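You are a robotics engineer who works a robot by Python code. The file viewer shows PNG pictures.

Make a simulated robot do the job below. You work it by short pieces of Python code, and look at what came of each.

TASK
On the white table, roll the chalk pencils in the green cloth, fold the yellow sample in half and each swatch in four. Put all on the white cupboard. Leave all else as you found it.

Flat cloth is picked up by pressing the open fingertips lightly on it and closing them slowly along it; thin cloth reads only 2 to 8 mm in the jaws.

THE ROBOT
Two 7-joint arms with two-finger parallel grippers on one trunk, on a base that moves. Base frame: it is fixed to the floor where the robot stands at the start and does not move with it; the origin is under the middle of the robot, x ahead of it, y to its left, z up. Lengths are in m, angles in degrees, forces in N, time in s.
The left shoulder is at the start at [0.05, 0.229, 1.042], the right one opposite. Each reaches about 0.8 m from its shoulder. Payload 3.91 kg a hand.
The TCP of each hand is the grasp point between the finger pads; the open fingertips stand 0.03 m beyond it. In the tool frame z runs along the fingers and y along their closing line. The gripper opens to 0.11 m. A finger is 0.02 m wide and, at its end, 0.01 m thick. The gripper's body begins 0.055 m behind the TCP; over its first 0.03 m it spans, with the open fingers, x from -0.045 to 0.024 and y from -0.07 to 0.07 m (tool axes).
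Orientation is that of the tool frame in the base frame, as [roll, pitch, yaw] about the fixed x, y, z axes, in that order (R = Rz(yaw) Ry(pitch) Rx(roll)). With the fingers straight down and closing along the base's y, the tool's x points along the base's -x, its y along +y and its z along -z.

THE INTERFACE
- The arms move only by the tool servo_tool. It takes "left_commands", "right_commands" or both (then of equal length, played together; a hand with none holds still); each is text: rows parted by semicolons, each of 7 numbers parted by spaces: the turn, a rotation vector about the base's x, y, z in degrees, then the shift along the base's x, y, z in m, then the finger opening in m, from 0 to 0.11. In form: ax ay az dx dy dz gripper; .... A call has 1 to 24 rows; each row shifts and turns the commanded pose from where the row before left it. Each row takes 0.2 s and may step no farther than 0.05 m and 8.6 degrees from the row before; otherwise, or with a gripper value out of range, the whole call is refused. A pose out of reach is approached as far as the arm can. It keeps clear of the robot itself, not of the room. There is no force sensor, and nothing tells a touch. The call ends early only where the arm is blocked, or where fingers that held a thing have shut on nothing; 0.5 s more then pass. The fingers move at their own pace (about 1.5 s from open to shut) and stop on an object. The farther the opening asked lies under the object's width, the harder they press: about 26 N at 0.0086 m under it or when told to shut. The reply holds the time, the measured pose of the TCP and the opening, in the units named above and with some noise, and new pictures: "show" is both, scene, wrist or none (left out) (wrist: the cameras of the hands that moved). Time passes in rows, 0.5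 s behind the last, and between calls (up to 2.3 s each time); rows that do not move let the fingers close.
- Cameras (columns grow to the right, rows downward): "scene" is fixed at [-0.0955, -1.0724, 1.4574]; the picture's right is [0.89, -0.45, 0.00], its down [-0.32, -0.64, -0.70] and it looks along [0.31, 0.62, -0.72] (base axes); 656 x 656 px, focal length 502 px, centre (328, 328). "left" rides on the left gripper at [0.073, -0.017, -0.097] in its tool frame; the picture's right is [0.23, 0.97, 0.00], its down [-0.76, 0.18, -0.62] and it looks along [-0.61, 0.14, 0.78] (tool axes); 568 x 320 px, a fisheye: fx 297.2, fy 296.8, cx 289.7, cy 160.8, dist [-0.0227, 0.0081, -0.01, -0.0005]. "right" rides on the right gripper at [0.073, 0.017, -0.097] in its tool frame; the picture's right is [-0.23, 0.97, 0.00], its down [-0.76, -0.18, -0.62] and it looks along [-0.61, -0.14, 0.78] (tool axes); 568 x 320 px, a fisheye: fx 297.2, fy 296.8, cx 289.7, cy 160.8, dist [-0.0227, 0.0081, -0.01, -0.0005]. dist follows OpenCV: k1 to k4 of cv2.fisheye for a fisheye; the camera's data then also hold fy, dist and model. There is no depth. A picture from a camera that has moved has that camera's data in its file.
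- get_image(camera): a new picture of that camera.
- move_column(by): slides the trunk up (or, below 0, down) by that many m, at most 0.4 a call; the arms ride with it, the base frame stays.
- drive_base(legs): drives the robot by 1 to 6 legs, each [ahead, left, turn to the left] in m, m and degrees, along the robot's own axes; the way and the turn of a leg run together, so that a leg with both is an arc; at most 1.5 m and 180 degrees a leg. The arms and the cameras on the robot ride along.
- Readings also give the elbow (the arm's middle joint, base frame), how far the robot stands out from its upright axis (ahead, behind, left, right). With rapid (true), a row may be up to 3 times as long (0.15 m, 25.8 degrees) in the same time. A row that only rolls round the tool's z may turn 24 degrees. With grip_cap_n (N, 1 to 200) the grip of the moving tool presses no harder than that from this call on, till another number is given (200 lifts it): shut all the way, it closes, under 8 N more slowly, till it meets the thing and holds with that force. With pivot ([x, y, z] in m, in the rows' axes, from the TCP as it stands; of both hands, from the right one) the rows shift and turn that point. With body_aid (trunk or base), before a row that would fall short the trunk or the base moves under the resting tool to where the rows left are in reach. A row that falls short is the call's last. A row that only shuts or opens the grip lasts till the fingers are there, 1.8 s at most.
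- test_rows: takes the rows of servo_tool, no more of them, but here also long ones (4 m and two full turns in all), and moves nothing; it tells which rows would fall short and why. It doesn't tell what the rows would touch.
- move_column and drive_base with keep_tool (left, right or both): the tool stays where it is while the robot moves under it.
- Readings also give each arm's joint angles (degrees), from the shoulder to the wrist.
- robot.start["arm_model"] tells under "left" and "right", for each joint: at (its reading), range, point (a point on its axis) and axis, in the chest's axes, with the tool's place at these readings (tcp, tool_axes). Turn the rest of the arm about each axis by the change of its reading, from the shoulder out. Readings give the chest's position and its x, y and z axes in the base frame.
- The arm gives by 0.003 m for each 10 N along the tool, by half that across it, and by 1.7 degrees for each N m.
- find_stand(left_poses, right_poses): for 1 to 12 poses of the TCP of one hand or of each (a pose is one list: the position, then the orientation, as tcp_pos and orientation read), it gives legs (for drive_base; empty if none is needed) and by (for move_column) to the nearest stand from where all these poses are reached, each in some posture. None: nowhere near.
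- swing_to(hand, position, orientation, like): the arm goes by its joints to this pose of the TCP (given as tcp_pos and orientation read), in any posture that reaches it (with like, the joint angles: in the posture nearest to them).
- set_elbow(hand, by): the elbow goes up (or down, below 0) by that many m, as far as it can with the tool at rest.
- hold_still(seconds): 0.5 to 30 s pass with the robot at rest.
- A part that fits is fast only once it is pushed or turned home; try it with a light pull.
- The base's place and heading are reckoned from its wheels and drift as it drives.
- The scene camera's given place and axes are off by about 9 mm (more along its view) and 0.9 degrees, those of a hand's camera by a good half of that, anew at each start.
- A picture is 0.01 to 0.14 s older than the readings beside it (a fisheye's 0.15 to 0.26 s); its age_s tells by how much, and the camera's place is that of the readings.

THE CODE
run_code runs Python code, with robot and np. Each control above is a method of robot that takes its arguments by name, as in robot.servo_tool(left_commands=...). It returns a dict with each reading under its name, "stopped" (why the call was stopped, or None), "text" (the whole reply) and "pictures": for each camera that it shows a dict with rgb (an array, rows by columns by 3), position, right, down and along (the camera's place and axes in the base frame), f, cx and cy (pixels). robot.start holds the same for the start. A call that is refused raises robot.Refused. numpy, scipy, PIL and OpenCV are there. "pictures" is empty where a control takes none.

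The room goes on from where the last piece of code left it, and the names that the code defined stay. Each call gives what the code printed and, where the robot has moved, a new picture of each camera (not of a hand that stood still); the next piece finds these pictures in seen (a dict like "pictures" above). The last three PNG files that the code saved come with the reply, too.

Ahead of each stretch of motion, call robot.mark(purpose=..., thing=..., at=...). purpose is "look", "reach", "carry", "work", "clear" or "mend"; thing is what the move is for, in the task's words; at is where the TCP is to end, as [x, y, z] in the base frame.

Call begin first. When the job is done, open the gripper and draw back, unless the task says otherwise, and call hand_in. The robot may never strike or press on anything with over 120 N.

Request:
begin()

```text
The code runs in /workdir/runs/start0.
clock: 0.0
left_tcp_pos: [0.4113, -0.0685, 0.9803]
left_orientation: [179.7, 0.0, -179.8]
left_gripper_width: 0.1098
left_joint angles: [100.3, 1.5, -78.7, 82.2, -81.2, 103.0, -97.1]
left_elbow: [0.355, 0.2181, 1.102]
right_tcp_pos: [0.0543, -0.5877, 0.9126]
right_orientation: [179.7, -0.2, 179.7]
right_gripper_width: 0.1098
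right_joint angles: [97.4, 32.7, 78.8, 114.3, 81.0, 94.0, 32.4]
right_elbow: [0.298, -0.4129, 1.0792]
trunk travel left (down, up): [-0.262, 0.241]
robot x, y, heading: [0.0003, 0.0013, -0.3]
stands out: [0.46, 0.3, 0.3, 0.66]
chest position: [-0.0, -0.0002, 1.0425]
chest axes: [[1.0, 0.0, 0.0], [0.0, 1.0, 0.0], [0.0, 0.0, 1.0]]
at 0 s; pictures: scene, right, left
```

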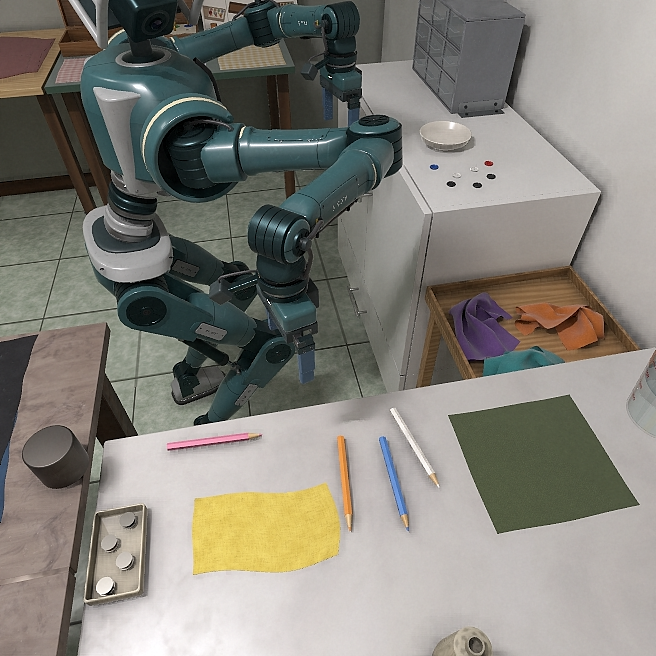

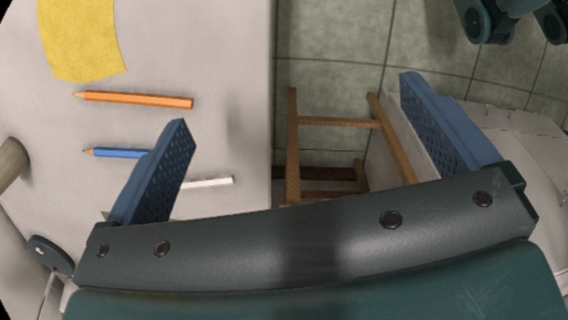

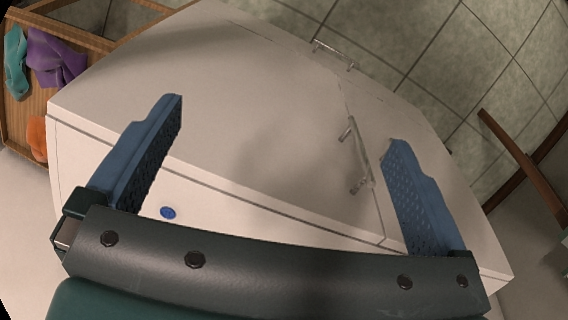

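```python
import numpy as np, cv2, json
from PIL import Image
S=robot.start
print(S.keys())
for k,v in S.items():
    if k not in('pictures','text'): print(k,v)
for c,p in S['pictures'].items():
    print(c,{k:(v if k!='rgb' else v.shape) for k,v in p.items()})
im=S['pictures']['scene']['rgb']
Image.fromarray(im).resize((1312,1312),Image.LANCZOS).save('s0.png')
Image.fromarray(im[250:560,400:656]).resize((1024,1240),Image.LANCZOS).save('s1.png')
```

```text
dict_keys(['stopped', 'text', 'clock', 'left_tcp_pos', 'left_orientation', 'left_gripper_width', 'left_joint angles', 'left_elbow', 'right_tcp_pos', 'right_orientation', 'right_gripper_width', 'right_joint angles', 'right_elbow', 'trunk travel left (down, up)', 'robot x, y, heading', 'stands out', 'chest position', 'chest axes', 'pictures', 'arm_model'])
stopped None
clock 0.0
left_tcp_pos [0.4113, -0.0685, 0.9803]
left_orientation [179.7, 0.0, -179.8]
left_gripper_width 0.1098
left_joint angles [100.3, 1.5, -78.7, 82.2, -81.2, 103.0, -97.1]
left_elbow [0.355, 0.2181, 1.102]
right_tcp_pos [0.0543, -0.5877, 0.9126]
right_orientation [179.7, -0.2, 179.7]
right_gripper_width 0.1098
right_joint angles [97.4, 32.7, 78.8, 114.3, 81.0, 94.0, 32.4]
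right_elbow [0.298, -0.4129, 1.0792]
trunk travel left (down, up) [-0.262, 0.241]
robot x, y, heading [0.0003, 0.0013, -0.3]
stands out [0.46, 0.3, 0.3, 0.66]
chest position [-0.0, -0.0002, 1.0425]
chest axes [[1.0, 0.0, 0.0], [0.0, 1.0, 0.0], [0.0, 0.0, 1.0]]
arm_model {'left': {'at': [100.25, 1.51, -78.74, 82.24, -81.23, 102.95, -97.05], 'range': [[-66.0, 170.0], [-23.0, 147.0], [-147.0, 147.0], [2.0, 144.0], [-164.0, 164.0], [-115.0, 115.0], [-172.0, 172.0]], 'point': [[0.05, 0.1646, 0.0], [0.05, 0.229, 0.0], [0.1415, 0.2314, 0.0165], [0.3548, 0.2176, 0.0591], [0.3861, 0.1278, 0.0831], [0.4113, -0.0696, 0.1278], [0.4114, -0.0693, 0.0728]], 'axis': [[0.0, -1.0, 0.0], [-0.178, 0.0, 0.984], [-0.9837, -0.0263, -0.1779], [0.1796, -0.1953, -0.9642], [-0.1235, 0.9679, -0.219], [0.9919, 0.1268, 0.001], [-0.0003, -0.0053, 1.0]], 'slides': [False, False, False, False, False, False, False], 'tcp': [0.4114, -0.0686, -0.0622], 'tool_axes': [[-1.0, -0.0041, -0.0003], [-0.0041, 1.0, 0.0053], [0.0003, 0.0053, -1.0]]}, 'right': {'at': [97.41, 32.66, 78.77, 114.29, 80.97, 93.98, 32.38], 'range': [[-66.0, 170.0], [-23.0, 147.0], [-147.0, 147.0], [2.0, 144.0], [-164.0, 164.0], [-115.0, 115.0], [-172.0, 172.0]], 'point': [[0.05, -0.1646, 0.0], [0.05, -0.229, 0.0], [0.1276, -0.2792, 0.0101], [0.2978, -0.4128, 0.0361], [0.2274, -0.4804, 0.0458], [0.0551, -0.5886, 0.0599], [0.0549, -0.5883, 0.0049]], 'axis': [[0.0, -1.0, 0.0], [0.1289, 0.0, -0.9917], [0.8348, -0.5397, 0.1085], [0.0222, -0.164, -0.9862], [-0.8448, -0.5306, 0.0692], [0.5315, -0.847, -0.0063], [-0.0032, 0.0055, -1.0]], 'slides': [False, False, False, False, False, False, False], 'tcp': [0.0544, -0.5876, -0.1301], 'tool_axes': [[-1.0, 0.0048, 0.0032], [0.0048, 1.0, 0.0054], [-0.0032, 0.0055, -1.0]]}}
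scene {'position': array([-0.0955, -1.0724,  1.4574]), 'right': array([ 0.8924, -0.4513,  0.    ]), 'down': array([-0.3236, -0.6398, -0.6971]), 'along': array([ 0.3146,  0.6221, -0.717 ]), 'f': 501.5, 'cx': 328.0, 'cy': 328.0, 'age_s': 0.117, 'rgb': (656, 656, 3)}
right {'position': array([-0.0176, -0.5701,  1.0091]), 'right': array([0.2304, 0.9731, 0.0055]), 'down': array([ 0.7636, -0.1843,  0.6188]), 'along': array([ 0.6031, -0.1385, -0.7856]), 'f': 297.2, 'cx': 289.7, 'cy': 160.8, 'fy': 296.8, 'dist': array([-0.0227,  0.0081, -0.01  , -0.0005]), 'model': 'fisheye', 'age_s': 0.224, 'rgb': (320, 568, 3)}
left {'position': array([ 0.3379, -0.0864,  1.0774]), 'right': array([-0.2327,  0.9725,  0.0063]), 'down': array([0.7611, 0.1781, 0.6238]), 'along': array([ 0.6056,  0.1499, -0.7816]), 'f': 297.2, 'cx': 289.7, 'cy': 160.8, 'fy': 296.8, 'dist': array([-0.0227,  0.0081, -0.01  , -0.0005]), 'model': 'fisheye', 'age_s': 0.183, 'rgb': (320, 568, 3)}
at 0 s; pictures: s0.png, s1.png
```

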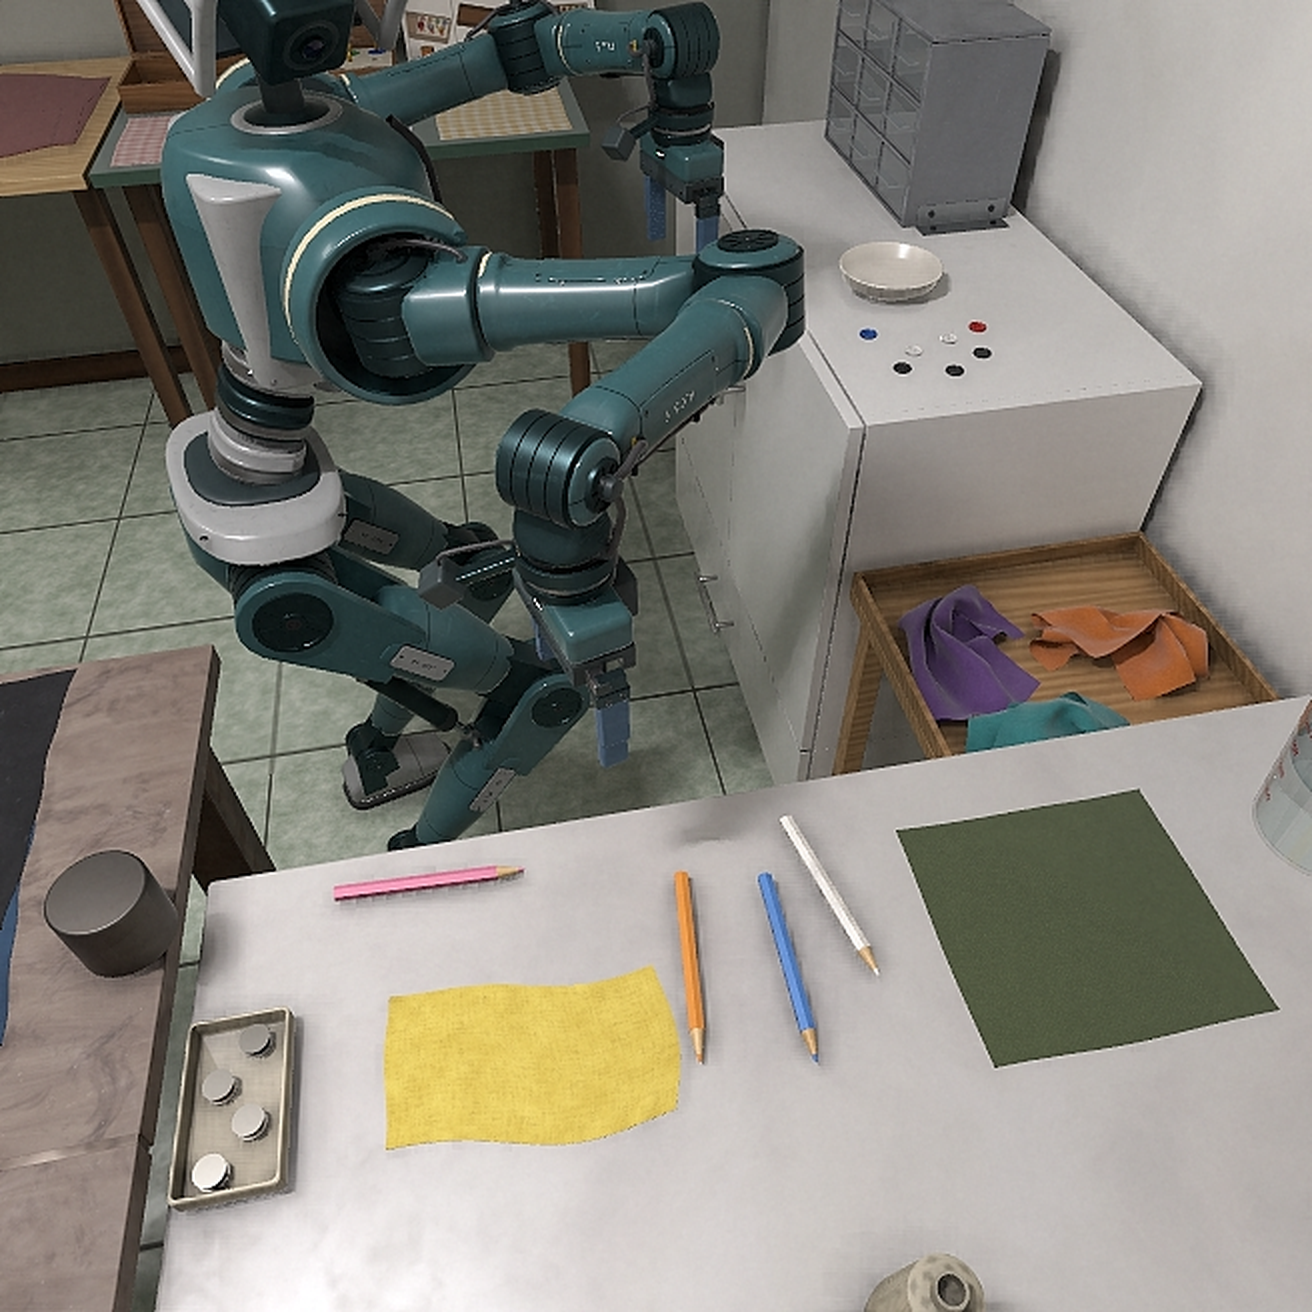

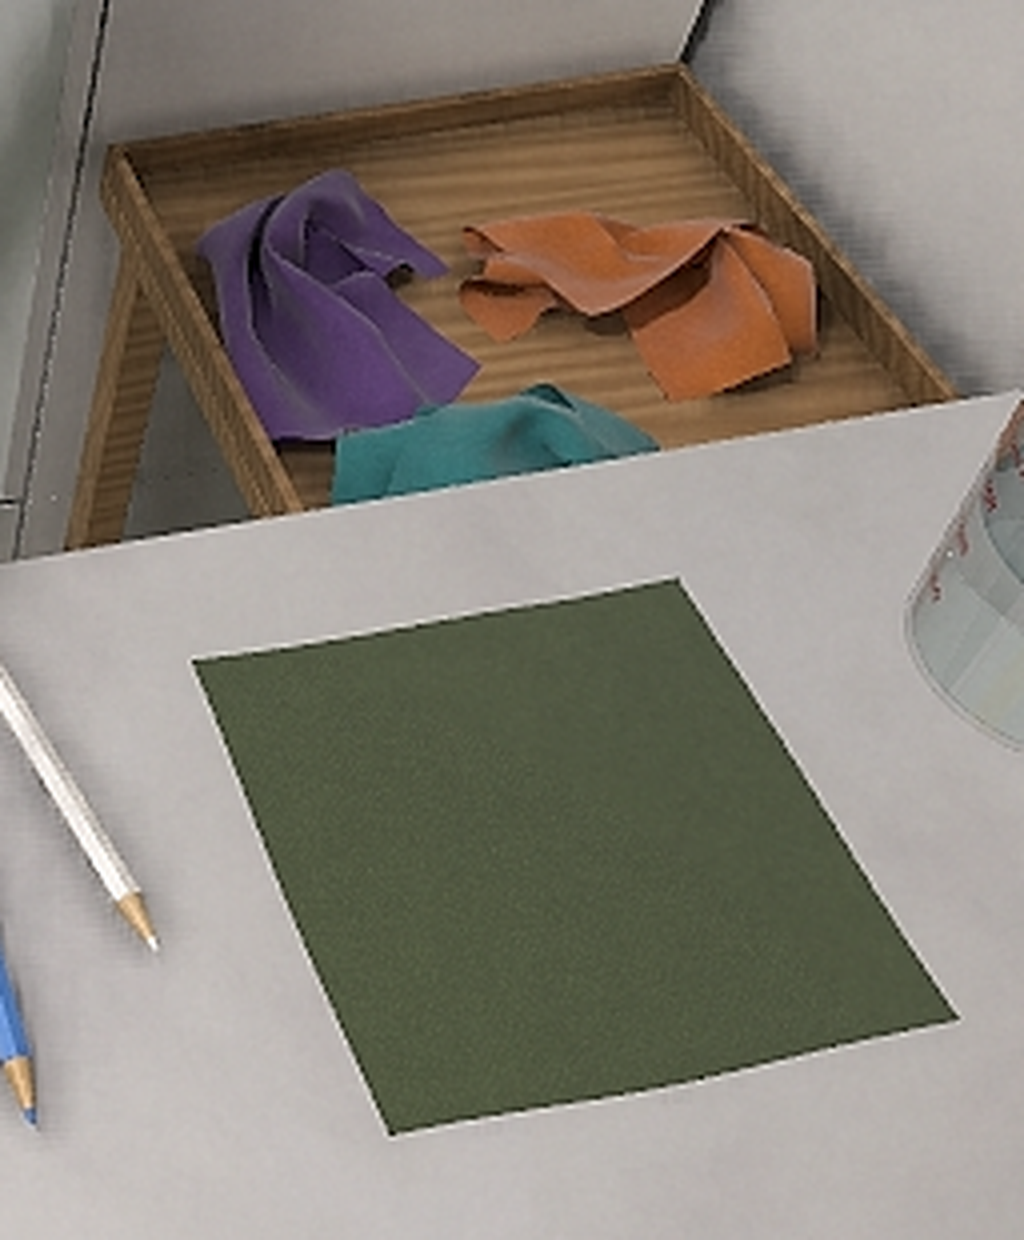

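```python
from scipy.spatial.transform import Rotation as Rot
def ray(p,u,v):
    x=(u-p['cx'])/p['f']; y=(v-p['cy'])/p.get('fy',p['f'])
    if p.get('model')=='fisheye':
        td=np.hypot(x,y); k=p['dist']; t=td
        for _ in range(20):
            t2=t*t; t=td/(1+k[0]*t2+k[1]*t2**2+k[2]*t2**3+k[3]*t2**4)
        s=np.sin(t)/max(td,1e-9); d=np.array([x*s,y*s,np.cos(t)])
    else: d=np.array([x,y,1.])
    w=d[0]*np.array(p['right'])+d[1]*np.array(p['down'])+d[2]*np.array(p['along'])
    return np.array(p['position']),w/np.linalg.norm(w)
def proj(p,P):
    P=np.atleast_2d(P)-p['position']
    x=P@p['right'];y=P@p['down'];z=P@p['along']
    if p.get('model')=='fisheye':
        r=np.hypot(x,y);t=np.arctan2(r,z);k=p['dist'];t2=t*t
        td=t*(1+k[0]*t2+k[1]*t2**2+k[2]*t2**3+k[3]*t2**4)
        return np.stack([p['cx']+p['f']*td*x/np.maximum(r,1e-9),p['cy']+p['fy']*td*y/np.maximum(r,1e-9)],-1)
    return np.stack([p['cx']+p['f']*x/z,p['cy']+p['f']*y/z],-1)
def onz(p,u,v,z):
    o,d=ray(p,u,v); return o+d*(z-o[2])/d[2]
def tri(*obs):
    A=np.zeros((3,3));b=np.zeros(3);R=[]
    for p,u,v in obs:
        o,d=ray(p,u,v);M=np.eye(3)-np.outer(d,d);A+=M;b+=M@o;R.append((o,M))
    X=np.linalg.solve(A,b)
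    return X,[float(np.linalg.norm(M@(X-o))) for o,M in R]
def zoom(im,x0,y0,x1,y1,s,name,grid=20):
    c=cv2.resize(np.ascontiguousarray(im[y0:y1,x0:x1]),None,fx=s,fy=s,interpolation=cv2.INTER_CUBIC)
    if grid:
        for x in range((x0//grid+1)*grid,x1,grid):
            X=int((x-x0+.5)*s); cv2.line(c,(X,0),(X,8),(255,0,0),1); cv2.putText(c,str(x),(X-12,20),0,.4,(255,0,0),1)
        for y in range((y0//grid+1)*grid,y1,grid):
            Y=int((y-y0+.5)*s); cv2.line(c,(0,Y),(8,Y),(255,0,0),1); cv2.putText(c,str(y),(10,Y+4),0,.4,(255,0,0),1)
    Image.fromarray(c).save(name)
np.set_printoptions(precision=4,suppress=True)
P0=S['pictures']
zoom(P0['right']['rgb'],0,0,300,220,4,'a.png')
zoom(P0['scene']['rgb'],150,380,460,600,4,'b.png')
zoom(P0['left']['rgb'],0,0,568,320,2,'c.png')
```

```text
at 0 s; pictures: a.png, b.png, c.png
```

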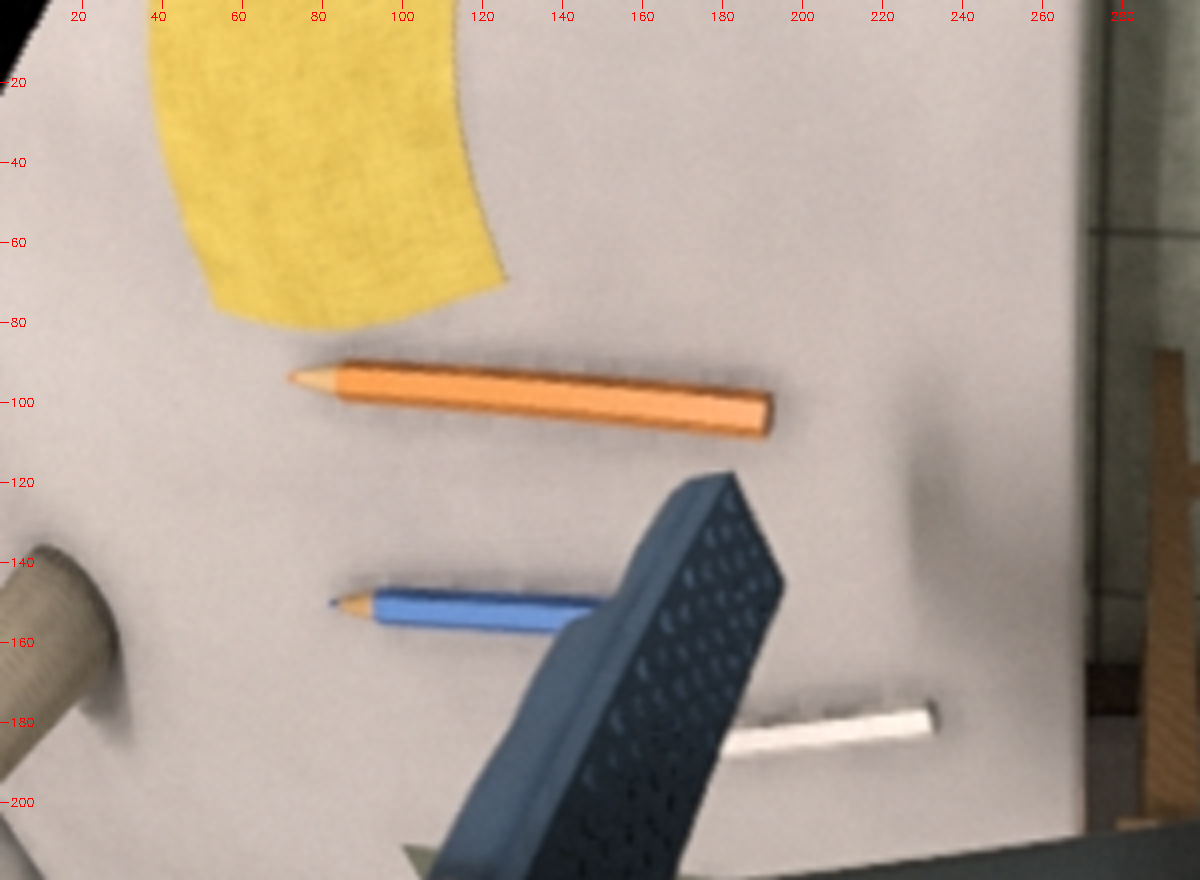

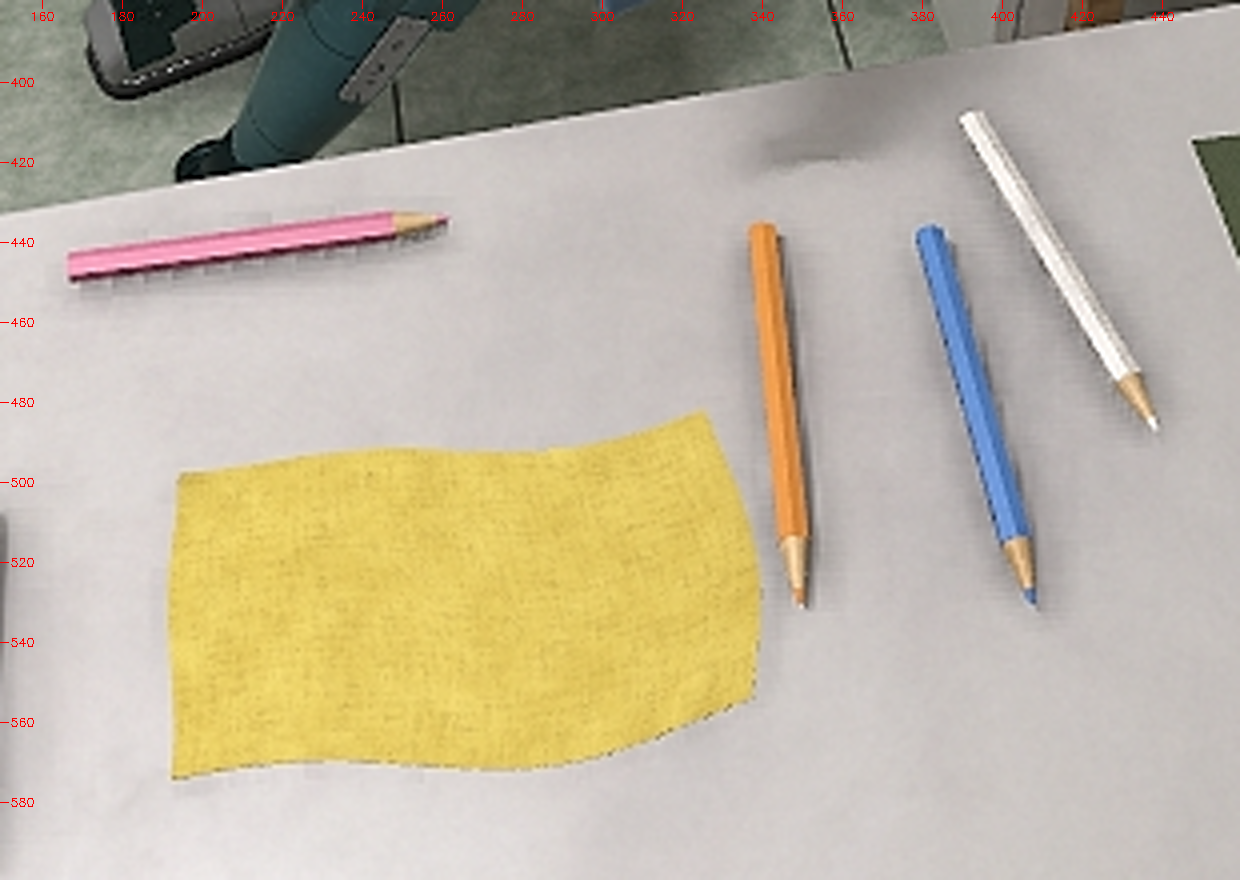

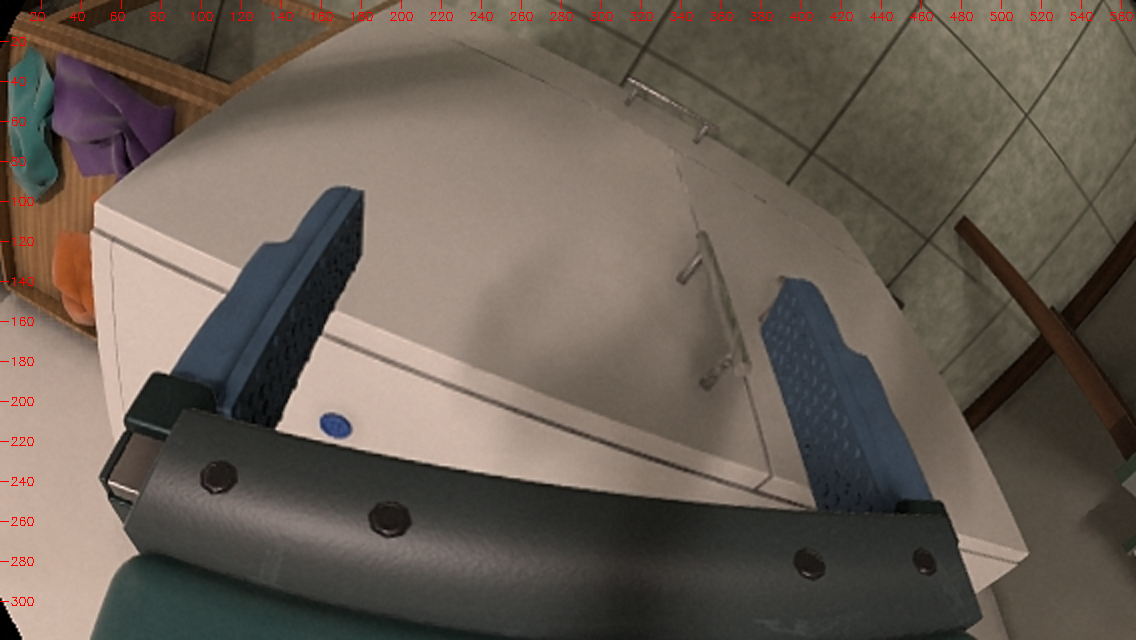

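```python
sc,rc,lc=P0['scene'],P0['right'],P0['left']
for n,a,b in [('or tip',(349.6,531),(71.5,94)),('or end',(340,436.5),(192,103)),('bl tip',(408,531),(82,150.3)),('wh end',(392.3,408.5),(233.5,178.5)),('y1',(326,482.3),(126,69.5)),('y2',(337.8,554),(53.5,77)),('green',(497.5,533),(100,210.5))]:
    print(n,tri((sc,*a),(rc,*b)))
print('button',tri((sc,434,167),(lc,167,211.7)))
print('cup corner',tri((sc,430.5,213),(lc,45,113)))
print('cup door corner',tri((sc,425,214),(lc,47,100)))
```

```text
or tip (array([ 0.0423, -0.8328,  0.7591]), [0.01699621000246172, 0.01699621000246172])
or end (array([ 0.1026, -0.6936,  0.7539]), [0.0168058216648929, 0.01680582166489291])
bl tip (array([ 0.1155, -0.8714,  0.7573]), [0.0165574332246479, 0.01655743322464792])
wh end (array([ 0.2113, -0.6863,  0.7485]), [0.015045244870164008, 0.01504524487016409])
y1 (array([ 0.046 , -0.7504,  0.7531]), [0.017965263031182115, 0.017965263031182163])
y2 (array([ 0.0135, -0.8508,  0.7563]), [0.017351286747575655, 0.017351286747575672])
green (array([ 0.2276, -0.9309,  0.7514]), [0.016489542347136427, 0.016489542347136663])
button (array([ 0.644 , -0.1749,  0.8465]), [0.007908597216138676, 0.007908597216138664])
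cup corner (array([ 0.5205, -0.3361,  0.847 ]), [0.006832829669531417, 0.006832829669531565])
cup door corner (array([ 0.5068, -0.3321,  0.8445]), [0.009355873002378626, 0.00935587300237864])
at 0 s; pictures: none, as the robot has not moved
```

```python
def ortho(p,z,x0,x1,y0,y1,res=0.001,name=None,step=0.05,im=None):
    # picture: +x to the right, +y up
    xs=np.arange(x0,x1,res);ys=np.arange(y1,y0,-res)
    X,Y=np.meshgrid(xs,ys);Pp=np.stack([X.ravel(),Y.ravel(),np.full(X.size,z)],-1)
    uv=proj(p,Pp).astype(np.float32).reshape(*X.shape,2)
    out=cv2.remap(np.ascontiguousarray(p['rgb'] if im is None else im),uv[...,0],uv[...,1],cv2.INTER_CUBIC)
    if name:
        o=out.copy()
        for x in np.arange(np.ceil(x0/step)*step,x1,step):
            u=int(round((x-x0)/res)); cv2.putText(o,'%.2f'%x,(u-14,12),0,.38,(255,0,0),1)
            for y in np.arange(np.ceil(y0/step)*step,y1,step):
                v=int(round((y1-y)/res)); cv2.drawMarker(o,(u,v),(255,0,0),0,5,1)
        for y in np.arange(np.ceil(y0/step)*step,y1,step):
            v=int(round((y1-y)/res)); cv2.putText(o,'%.2f'%y,(0,v+4),0,.38,(255,0,0),1)
        Image.fromarray(o).save(name)
    return out
ortho(sc,0.75,-0.5,0.9,-1.2,-0.1,0.0012,'a.png',0.1)
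def Rof(o): return Rot.from_euler('xyz',o,degrees=True).as_matrix()
im=sc['rgb'].copy()
big=cv2.resize(im,None,fx=4,fy=4,interpolation=cv2.INTER_CUBIC)
for h in('left','right'):
    R=Rof(S[h+'_orientation']);t=np.array(S[h+'_tcp_pos'])
    for sy in(-1,1):
        for sx in(-1,1):
            for yy in (0.055,0.065):
                q=proj(sc,t+R@np.array([sx*.01,sy*yy,.03]))[0]
                cv2.circle(big,(int((q[0]+.5)*4),int((q[1]+.5)*4)),2,(255,0,0),-1)
Image.fromarray(np.hstack([big[1100:1700,900:1500],big[100:700,1100:1700]])).save('b.png')
```

```text
at 0 s; pictures: a.png, b.png
```

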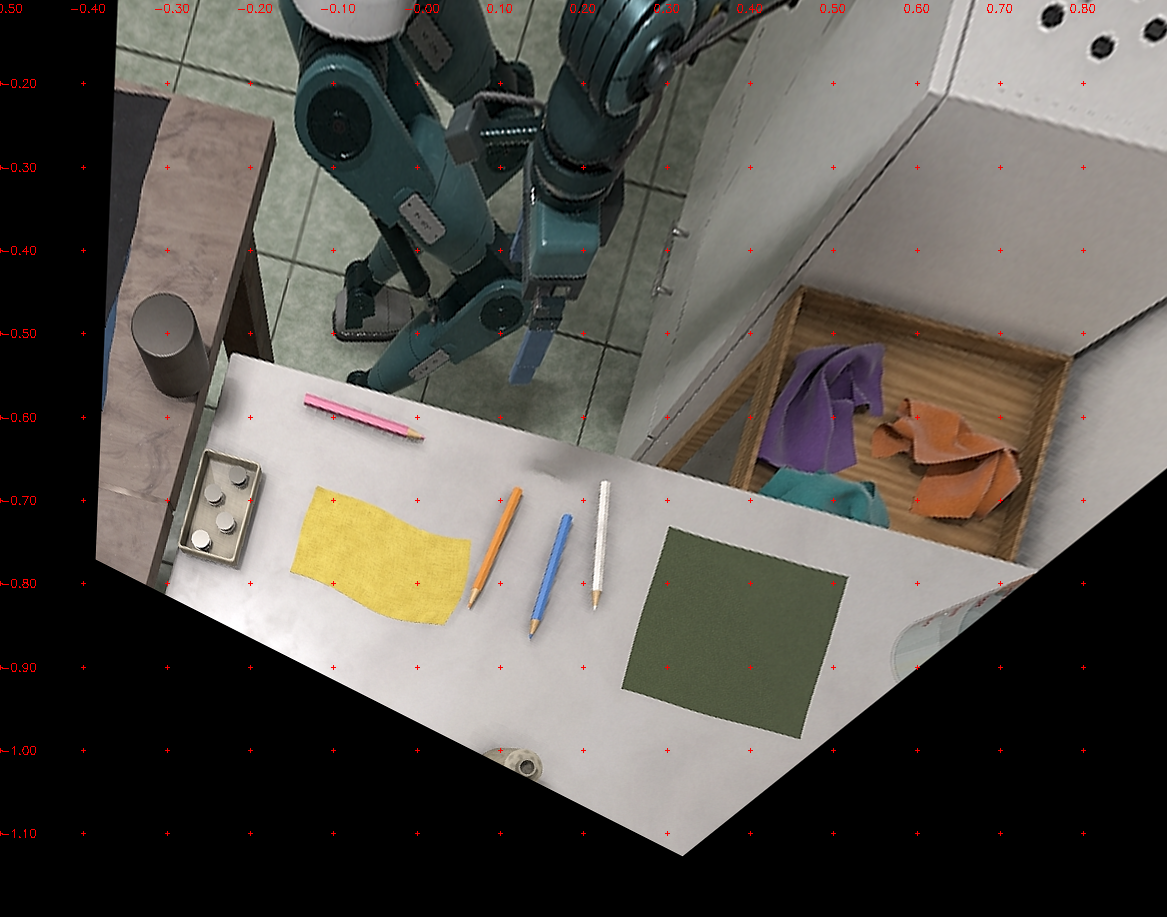

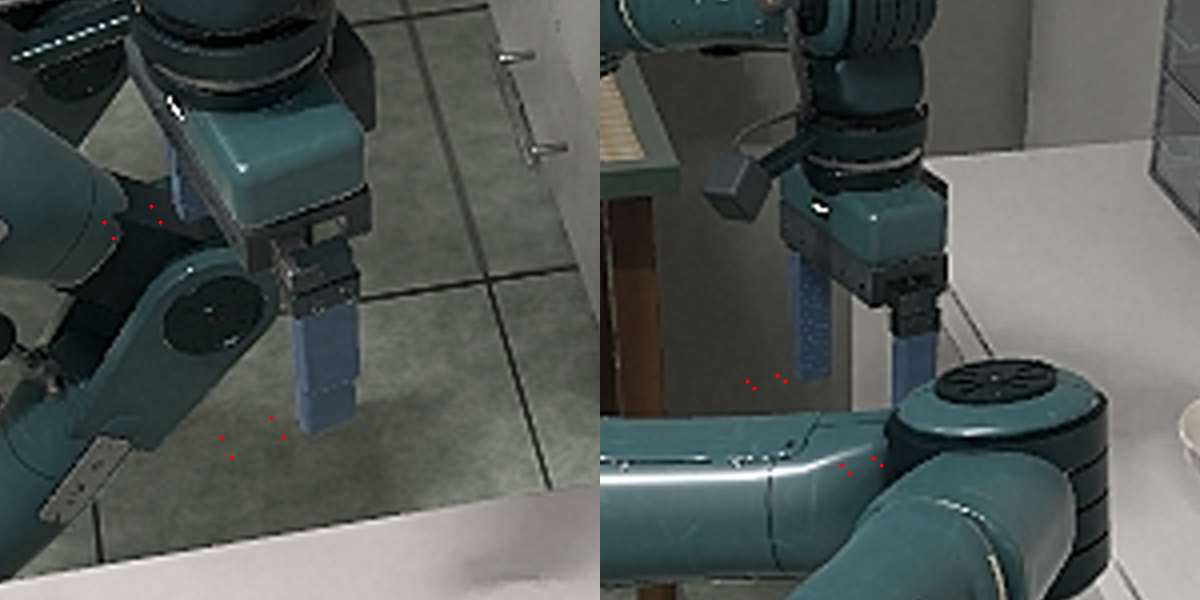

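```python
outs=[]
for h in('left','right'):
    p=P0[h];big=cv2.resize(p['rgb'],None,fx=5,fy=5,interpolation=cv2.INTER_CUBIC)
    R=Rof(S[h+'_orientation']);t=np.array(S[h+'_tcp_pos'])
    for sy in(-1,1):
        for sx in(-1,1):
            q=proj(p,t+R@np.array([sx*.01,sy*.0549,.03]))[0];print(h,sx,sy,q)
            cv2.circle(big,(int((q[0]+.5)*5),int((q[1]+.5)*5)),3,(255,0,0),-1)
    outs.append(np.hstack([big[300:900,650:1150],big[300:900,1800:2300]]))
Image.fromarray(np.vstack(outs)).save('a.png')
zoom(sc['rgb'],255,300,335,400,10,'b.png',10)
zoom(sc['rgb'],300,55,380,135,10,'c.png',10)
```

```text
left -1 -1 [180.9869 117.4146]
left 1 -1 [182.6111  82.5959]
left -1 1 [380.6694 155.8372]
left 1 1 [395.1657 126.5642]
right -1 -1 [195.2651 155.584 ]
right 1 -1 [180.6249 126.047 ]
right -1 1 [396.6584 117.1173]
right 1 1 [395.0311  81.9062]
at 0 s; pictures: a.png, b.png, c.png
```

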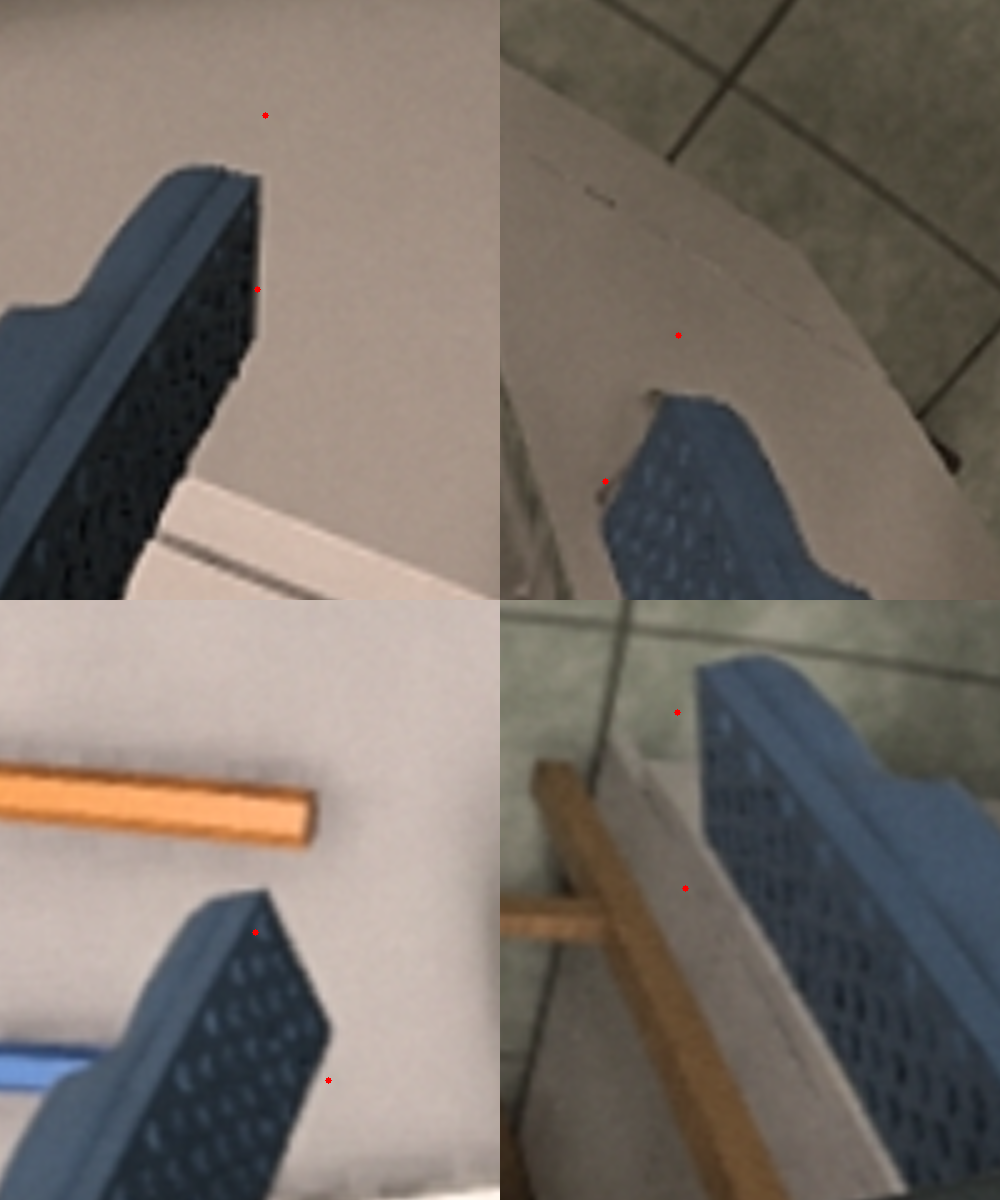

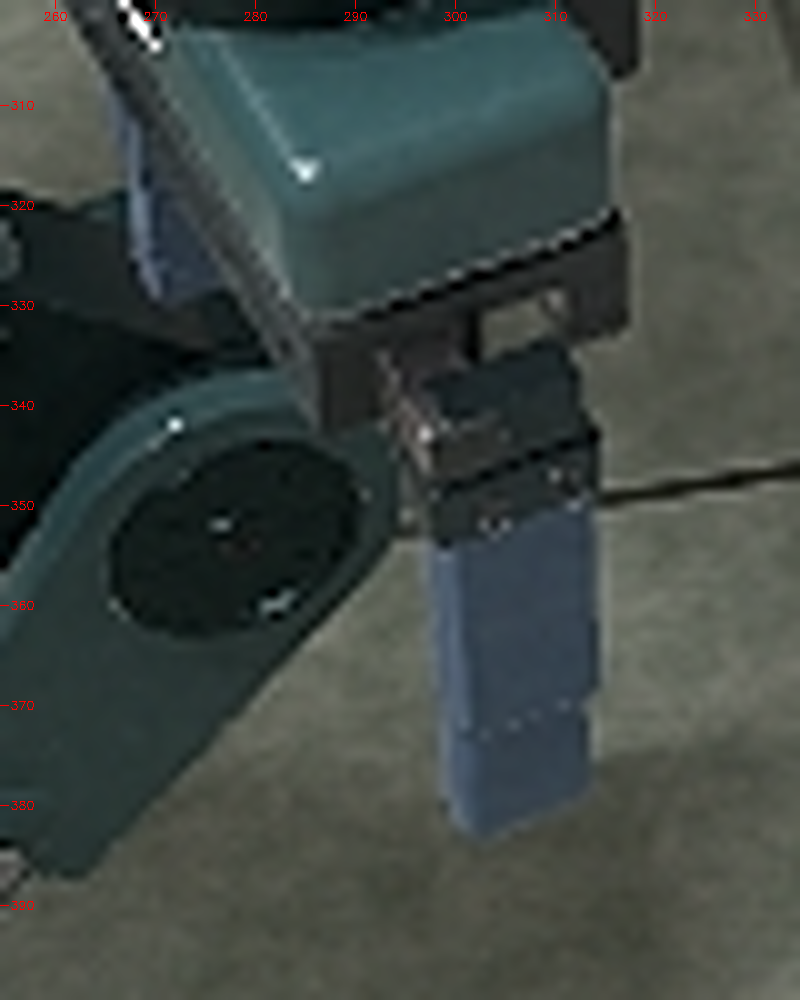

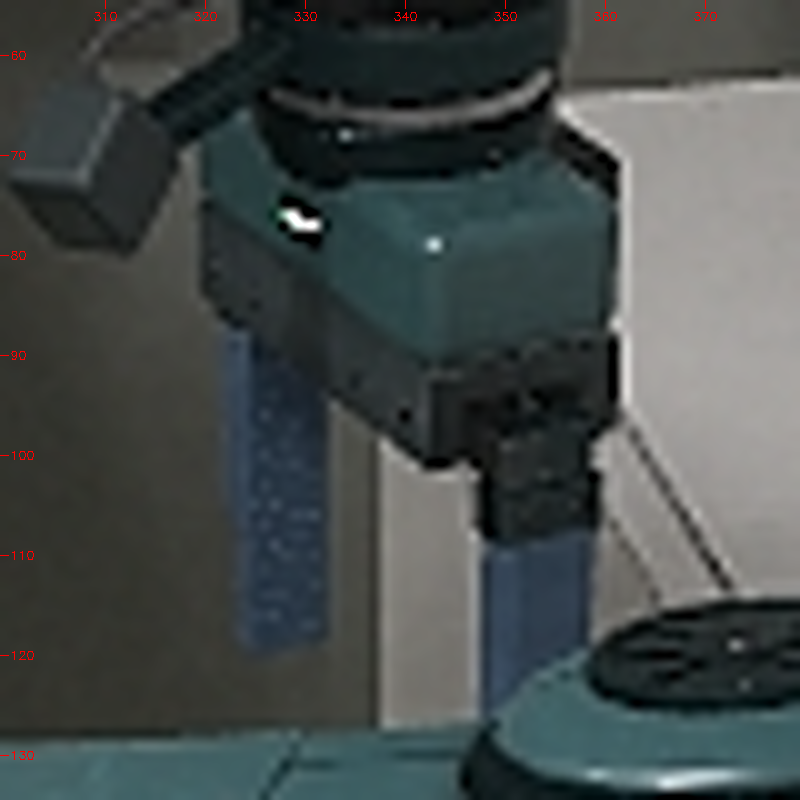

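```python
import time
from scipy.optimize import least_squares
CAL={'scene':np.zeros(6),'left':np.zeros(6),'right':np.zeros(6)}
def fix(p,cam,d=None):
    d=CAL[cam] if d is None else d
    A=np.stack([p['right'],p['down'],p['along']],1)
    U,_,Vt=np.linalg.svd(A);A=U@Vt
    B=A@Rot.from_rotvec(d[:3]).as_matrix()
    q=dict(p);q['position']=np.array(p['position'])+A@d[3:];q['right'],q['down'],q['along']=B.T
    return q
def tp(st,h,loc): return np.array(st[h+'_tcp_pos'])+Rof(st[h+'_orientation'])@np.array(loc)
KN=[] # known world point obs: cam,pic,P,uv,sigma
w=.0549;hw=.0093
for cam,L in {'left':[((hw,-w),(181.5,94.9)),((-hw,-w),(180.9,126.5)),((hw,w),(392.1,138.3)),((-hw,w),(379.9,163.5))],
              'right':[((hw,-w),(182.9,117.1)),((-hw,-w),(195.7,145.1)),((hw,w),(398.7,73.1)),((-hw,w),(400.1,106.5))]}.items():
    for xy,uv in L: KN.append((cam,P0[cam],tp(S,cam,[*xy,.03]),uv,1.0))
KN+=[('scene',sc,tp(S,'right',[.01,-.063,.03]),(302.3,383.4),2),('scene',sc,tp(S,'right',[-.01,-.063,.03]),(313.5,378.7),2),
     ('scene',sc,tp(S,'right',[.01,.055,.03]),(270.8,330),2),
     ('scene',sc,tp(S,'left',[.01,.055,.03]),(324.8,120.3),1.5),('scene',sc,tp(S,'left',[-.01,.055,.03]),(332.3,118.8),1.5)]
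PT={} # name:(plane,dz,[(cam,pic,uv)])
for n,a,b,dz in [('or tip',(349.6,531),(71.5,94),.005),('or end',(340,436.5),(192,103),.006),('bl tip',(408,531),(82,150.3),.005),('wh end',(392.3,408.5),(233.5,178.5),.006),('y1',(326,482.3),(126,69.5),.001),('y2',(337.8,554),(53.5,77),.001),('green',(497.5,533),(100,210.5),.001)]:
    PT[n]=(0,dz,[('scene',sc,a),('right',rc,b)])
PT['button']=(1,.002,[('scene',sc,(434,167)),('left',lc,(167,211.7))])
PT['cupc']=(1,0,[('scene',sc,(430.5,213)),('left',lc,(45,114))])
def bundle():
    names=list(PT)
    X0=[tri(*[(fix(p,c),*uv) for c,p,uv in PT[n][2]])[0][:2] for n in names]
    x0=np.concatenate([CAL['scene'],CAL['left'],CAL['right'],[.75,.85],np.ravel(X0)])
    def f(x):
        D={'scene':x[:6],'left':x[6:12],'right':x[12:18]};r=[]
        r+=list(x[:3]/np.radians(.8))+list(x[3:6]/.009)
        for k in(6,12): r+=list(x[k:k+3]/np.radians(.45))+list(x[k+3:k+6]/.005)
        for c,p,P,uv,s in KN: r+=list((proj(fix(p,c,D[c]),P)[0]-uv)/s)
        for i,n in enumerate(names):
            pl,dz,ob=PT[n];P=np.array([x[20+2*i],x[21+2*i],x[18+pl]+dz])
            for c,p,uv in ob: r+=list((proj(fix(p,c,D[c]),P)[0]-uv)/1.5)
        return np.array(r)
    s=least_squares(f,x0,x_scale=.01);x=s.x
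    CAL.update(scene=x[:6],left=x[6:12],right=x[12:18])
    sd=np.sqrt(np.diag(np.linalg.inv(s.jac.T@s.jac)))
    for c in CAL: print(c,np.degrees(CAL[c][:3]),CAL[c][3:])
    print('planes',x[18:20],sd[18:20],'cost',s.cost,'max res',np.abs(s.fun[18:]).max())
    return s
s=bundle();print(np.round(s.fun,1))
scf=fix(sc,'scene')
ZT,ZC=s.x[18:20]
ortho(scf,ZT,-0.5,0.9,-1.2,-0.1,0.0012,'a.png',0.1)
ortho(scf,ZC,0.3,1.2,-0.6,0.6,0.0012,'b.png',0.1);
```

```text
scene [-0.02   -0.7587  0.544 ] [-0.0161  0.006  -0.0086]
left [0.1888 0.0647 0.1142] [ 0.0004 -0.0047 -0.0016]
right [-0.3613 -0.0587 -0.1768] [-0.0011  0.004   0.0017]
planes [0.7579 0.8476] [0.003  0.0028] cost 7.927312160973697 max res 0.9313529658606967
[-0.  -0.9  0.7 -1.8  0.7 -1.   0.4  0.1  0.3  0.1 -0.9 -0.3 -0.8 -0.1
 -0.4 -0.2  0.8  0.3  0.3  0.2 -0.3  0.3  0.6 -0.9 -0.6  0.5 -0.3 -0.1
  0.4  0.1 -0.1  0.  -0.1 -0.1 -0.8 -0.1 -0.1 -0.2 -0.2  0.4 -0.   0.1
 -0.  -0.1  0.3 -0.1 -0.1 -0.2 -0.   0.4  0.2  0.   0.1 -0.1 -0.1 -0.
 -0.2  0.6  0.3  0.3 -0.3  0.  -0.   0.2  0.2  0.   0.  -0.2 -0.3  0.
 -0.2  0.6 -0.1  0.2  0.   0.1  0.9 -0.9  0.2 -0.7]
at 0 s; pictures: a.png, b.png
```

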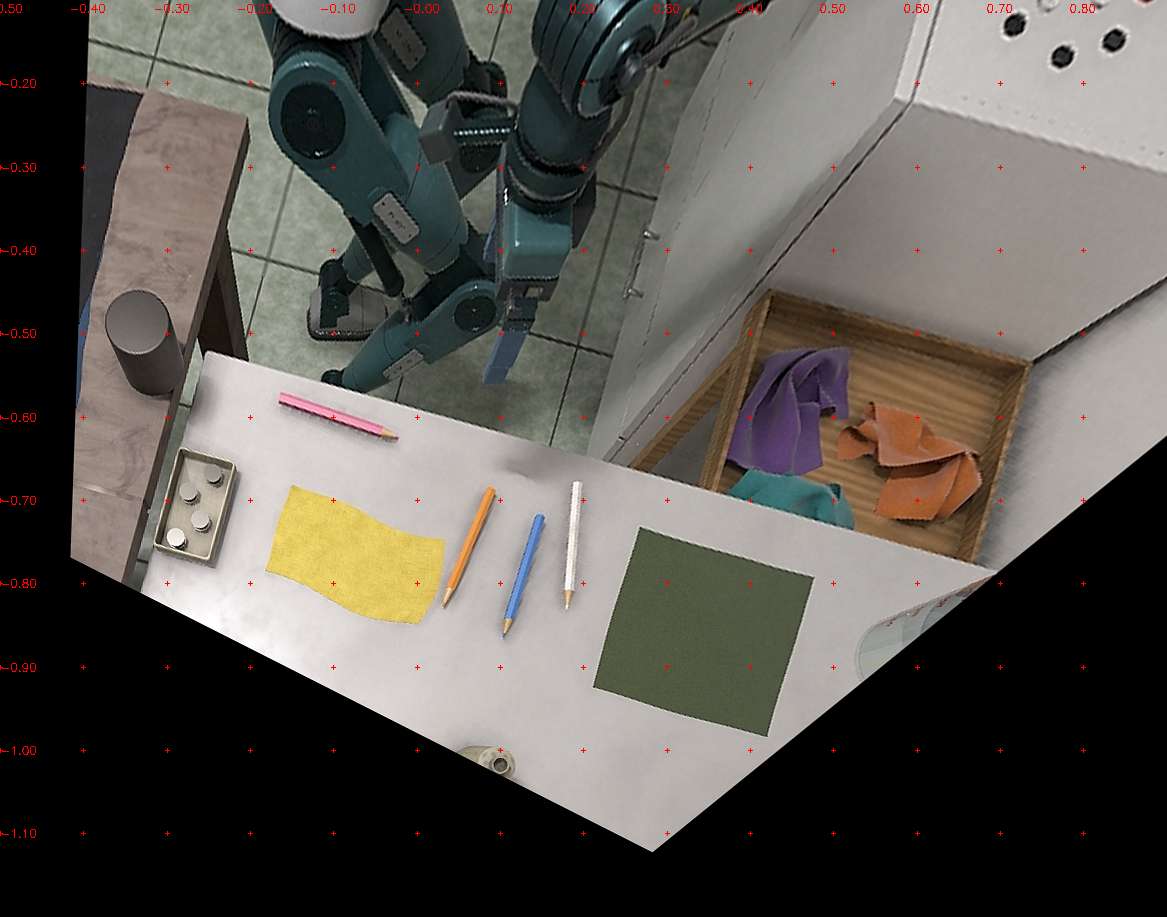

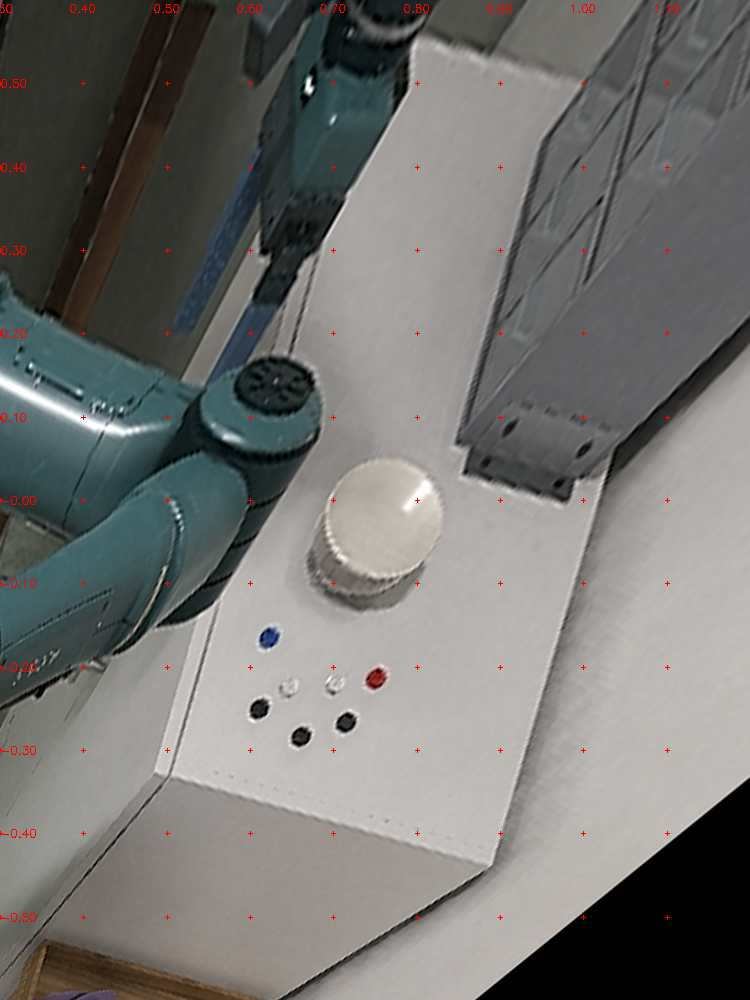

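```python
a=onz(scf,106,440.5,ZT);b=onz(scf,655,348,ZT);print(a,b)
TH=np.arctan2(*(b-a)[[1,0]]);print(np.degrees(TH))
a=onz(scf,431,213,ZC);b=onz(scf,600,191,ZC);print(np.degrees(np.arctan2(*(b-a)[[1,0]])))
RW=Rot.from_euler('z',TH).as_matrix() # room->base
def toroom(p):
    q=dict(p)
    for k in('position','right','down','along'): q[k]=RW.T@np.array(p[k])
    return q
scr=toroom(scf);lcr=toroom(fix(lc,'left'));rcr=toroom(fix(rc,'right'))
print('scene cam',scr['position'])
ortho(scr,ZT,-0.3,1.0,-1.1,-0.1,0.0011,'a.png',0.1)
ortho(rcr,ZT,-0.3,1.0,-1.4,-0.4,0.0011,'b.png',0.1)
def ony(p,u,v,y):
    o,d=ray(p,u,v); return o+d*(y-o[1])/d[1]
for y in(-.14,-.18,-.22): print(y,'hip',ony(scf,146,310,y),'knee',ony(scf,277,354,y),'knee front',ony(scf,293,350,y),'pelvis',ony(scf,125,270,y))
print('foot',onz(scf,180,404,0),onz(scf,225,390,0),onz(scf,195,425,0))
print('tray corner tri',tri((scr,427,287),(lcr,12,8)))
for z in(.55,.6,.65,.7): print(z,onz(scr,427,287,z),onz(scr,571,266,z),onz(scr,465,378,z))
for z in(.72,.76,.8): print(z,'brown',onz(scr,107,324,z),onz(scr,68,655,z))
zoom(lc['rgb'],0,0,200,180,6,'c.png')
```

```text
[-0.25   -0.5205  0.7579] [ 0.6951 -0.7868  0.7579]
-15.737786099041976
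-15.247431089486486
scene cam [ 0.1812 -1.0651  1.4594]
-0.14 hip [-0.1256 -0.14    0.6713] knee [ 0.1693 -0.14    0.363 ] knee front [ 0.2196 -0.14    0.3544] pelvis [-0.1362 -0.14    0.7928]
-0.18 hip [-0.1251 -0.18    0.705 ] knee [ 0.1572 -0.18    0.4099] knee front [ 0.2053 -0.18    0.4017] pelvis [-0.1353 -0.18    0.8214]
-0.22 hip [-0.1246 -0.22    0.7388] knee [ 0.145  -0.22    0.4569] knee front [ 0.191 -0.22   0.449] pelvis [-0.1344 -0.22    0.8499]
foot [-0.1347  0.1104  0.    ] [0.028  0.0959 0.    ] [-0.1119 -0.0001  0.    ]
tray corner tri (array([ 0.5107, -0.3387,  0.7736]), [0.007554218079363926, 0.007554218079363773])
0.55 [ 0.6293 -0.0969  0.55  ] [ 1.0565 -0.0955  0.55  ] [ 0.6117 -0.4161  0.55  ]
0.6 [ 0.6046 -0.1501  0.6   ] [ 1.0084 -0.1488  0.6   ] [ 0.5881 -0.4518  0.6   ]
0.65 [ 0.58   -0.2034  0.65  ] [ 0.9603 -0.2021  0.65  ] [ 0.5644 -0.4875  0.65  ]
0.7 [ 0.5554 -0.2566  0.7   ] [ 0.9121 -0.2554  0.7   ] [ 0.5407 -0.5232  0.7   ]
0.72 brown [-0.1446 -0.251   0.72  ] [-0.1265 -0.8572  0.72  ]
0.76 brown [-0.127  -0.2951  0.76  ] [-0.1098 -0.8684  0.76  ]
0.8 brown [-0.1093 -0.3391  0.8   ] [-0.0932 -0.8797  0.8   ]
at 0 s; pictures: a.png, b.png, c.png
```

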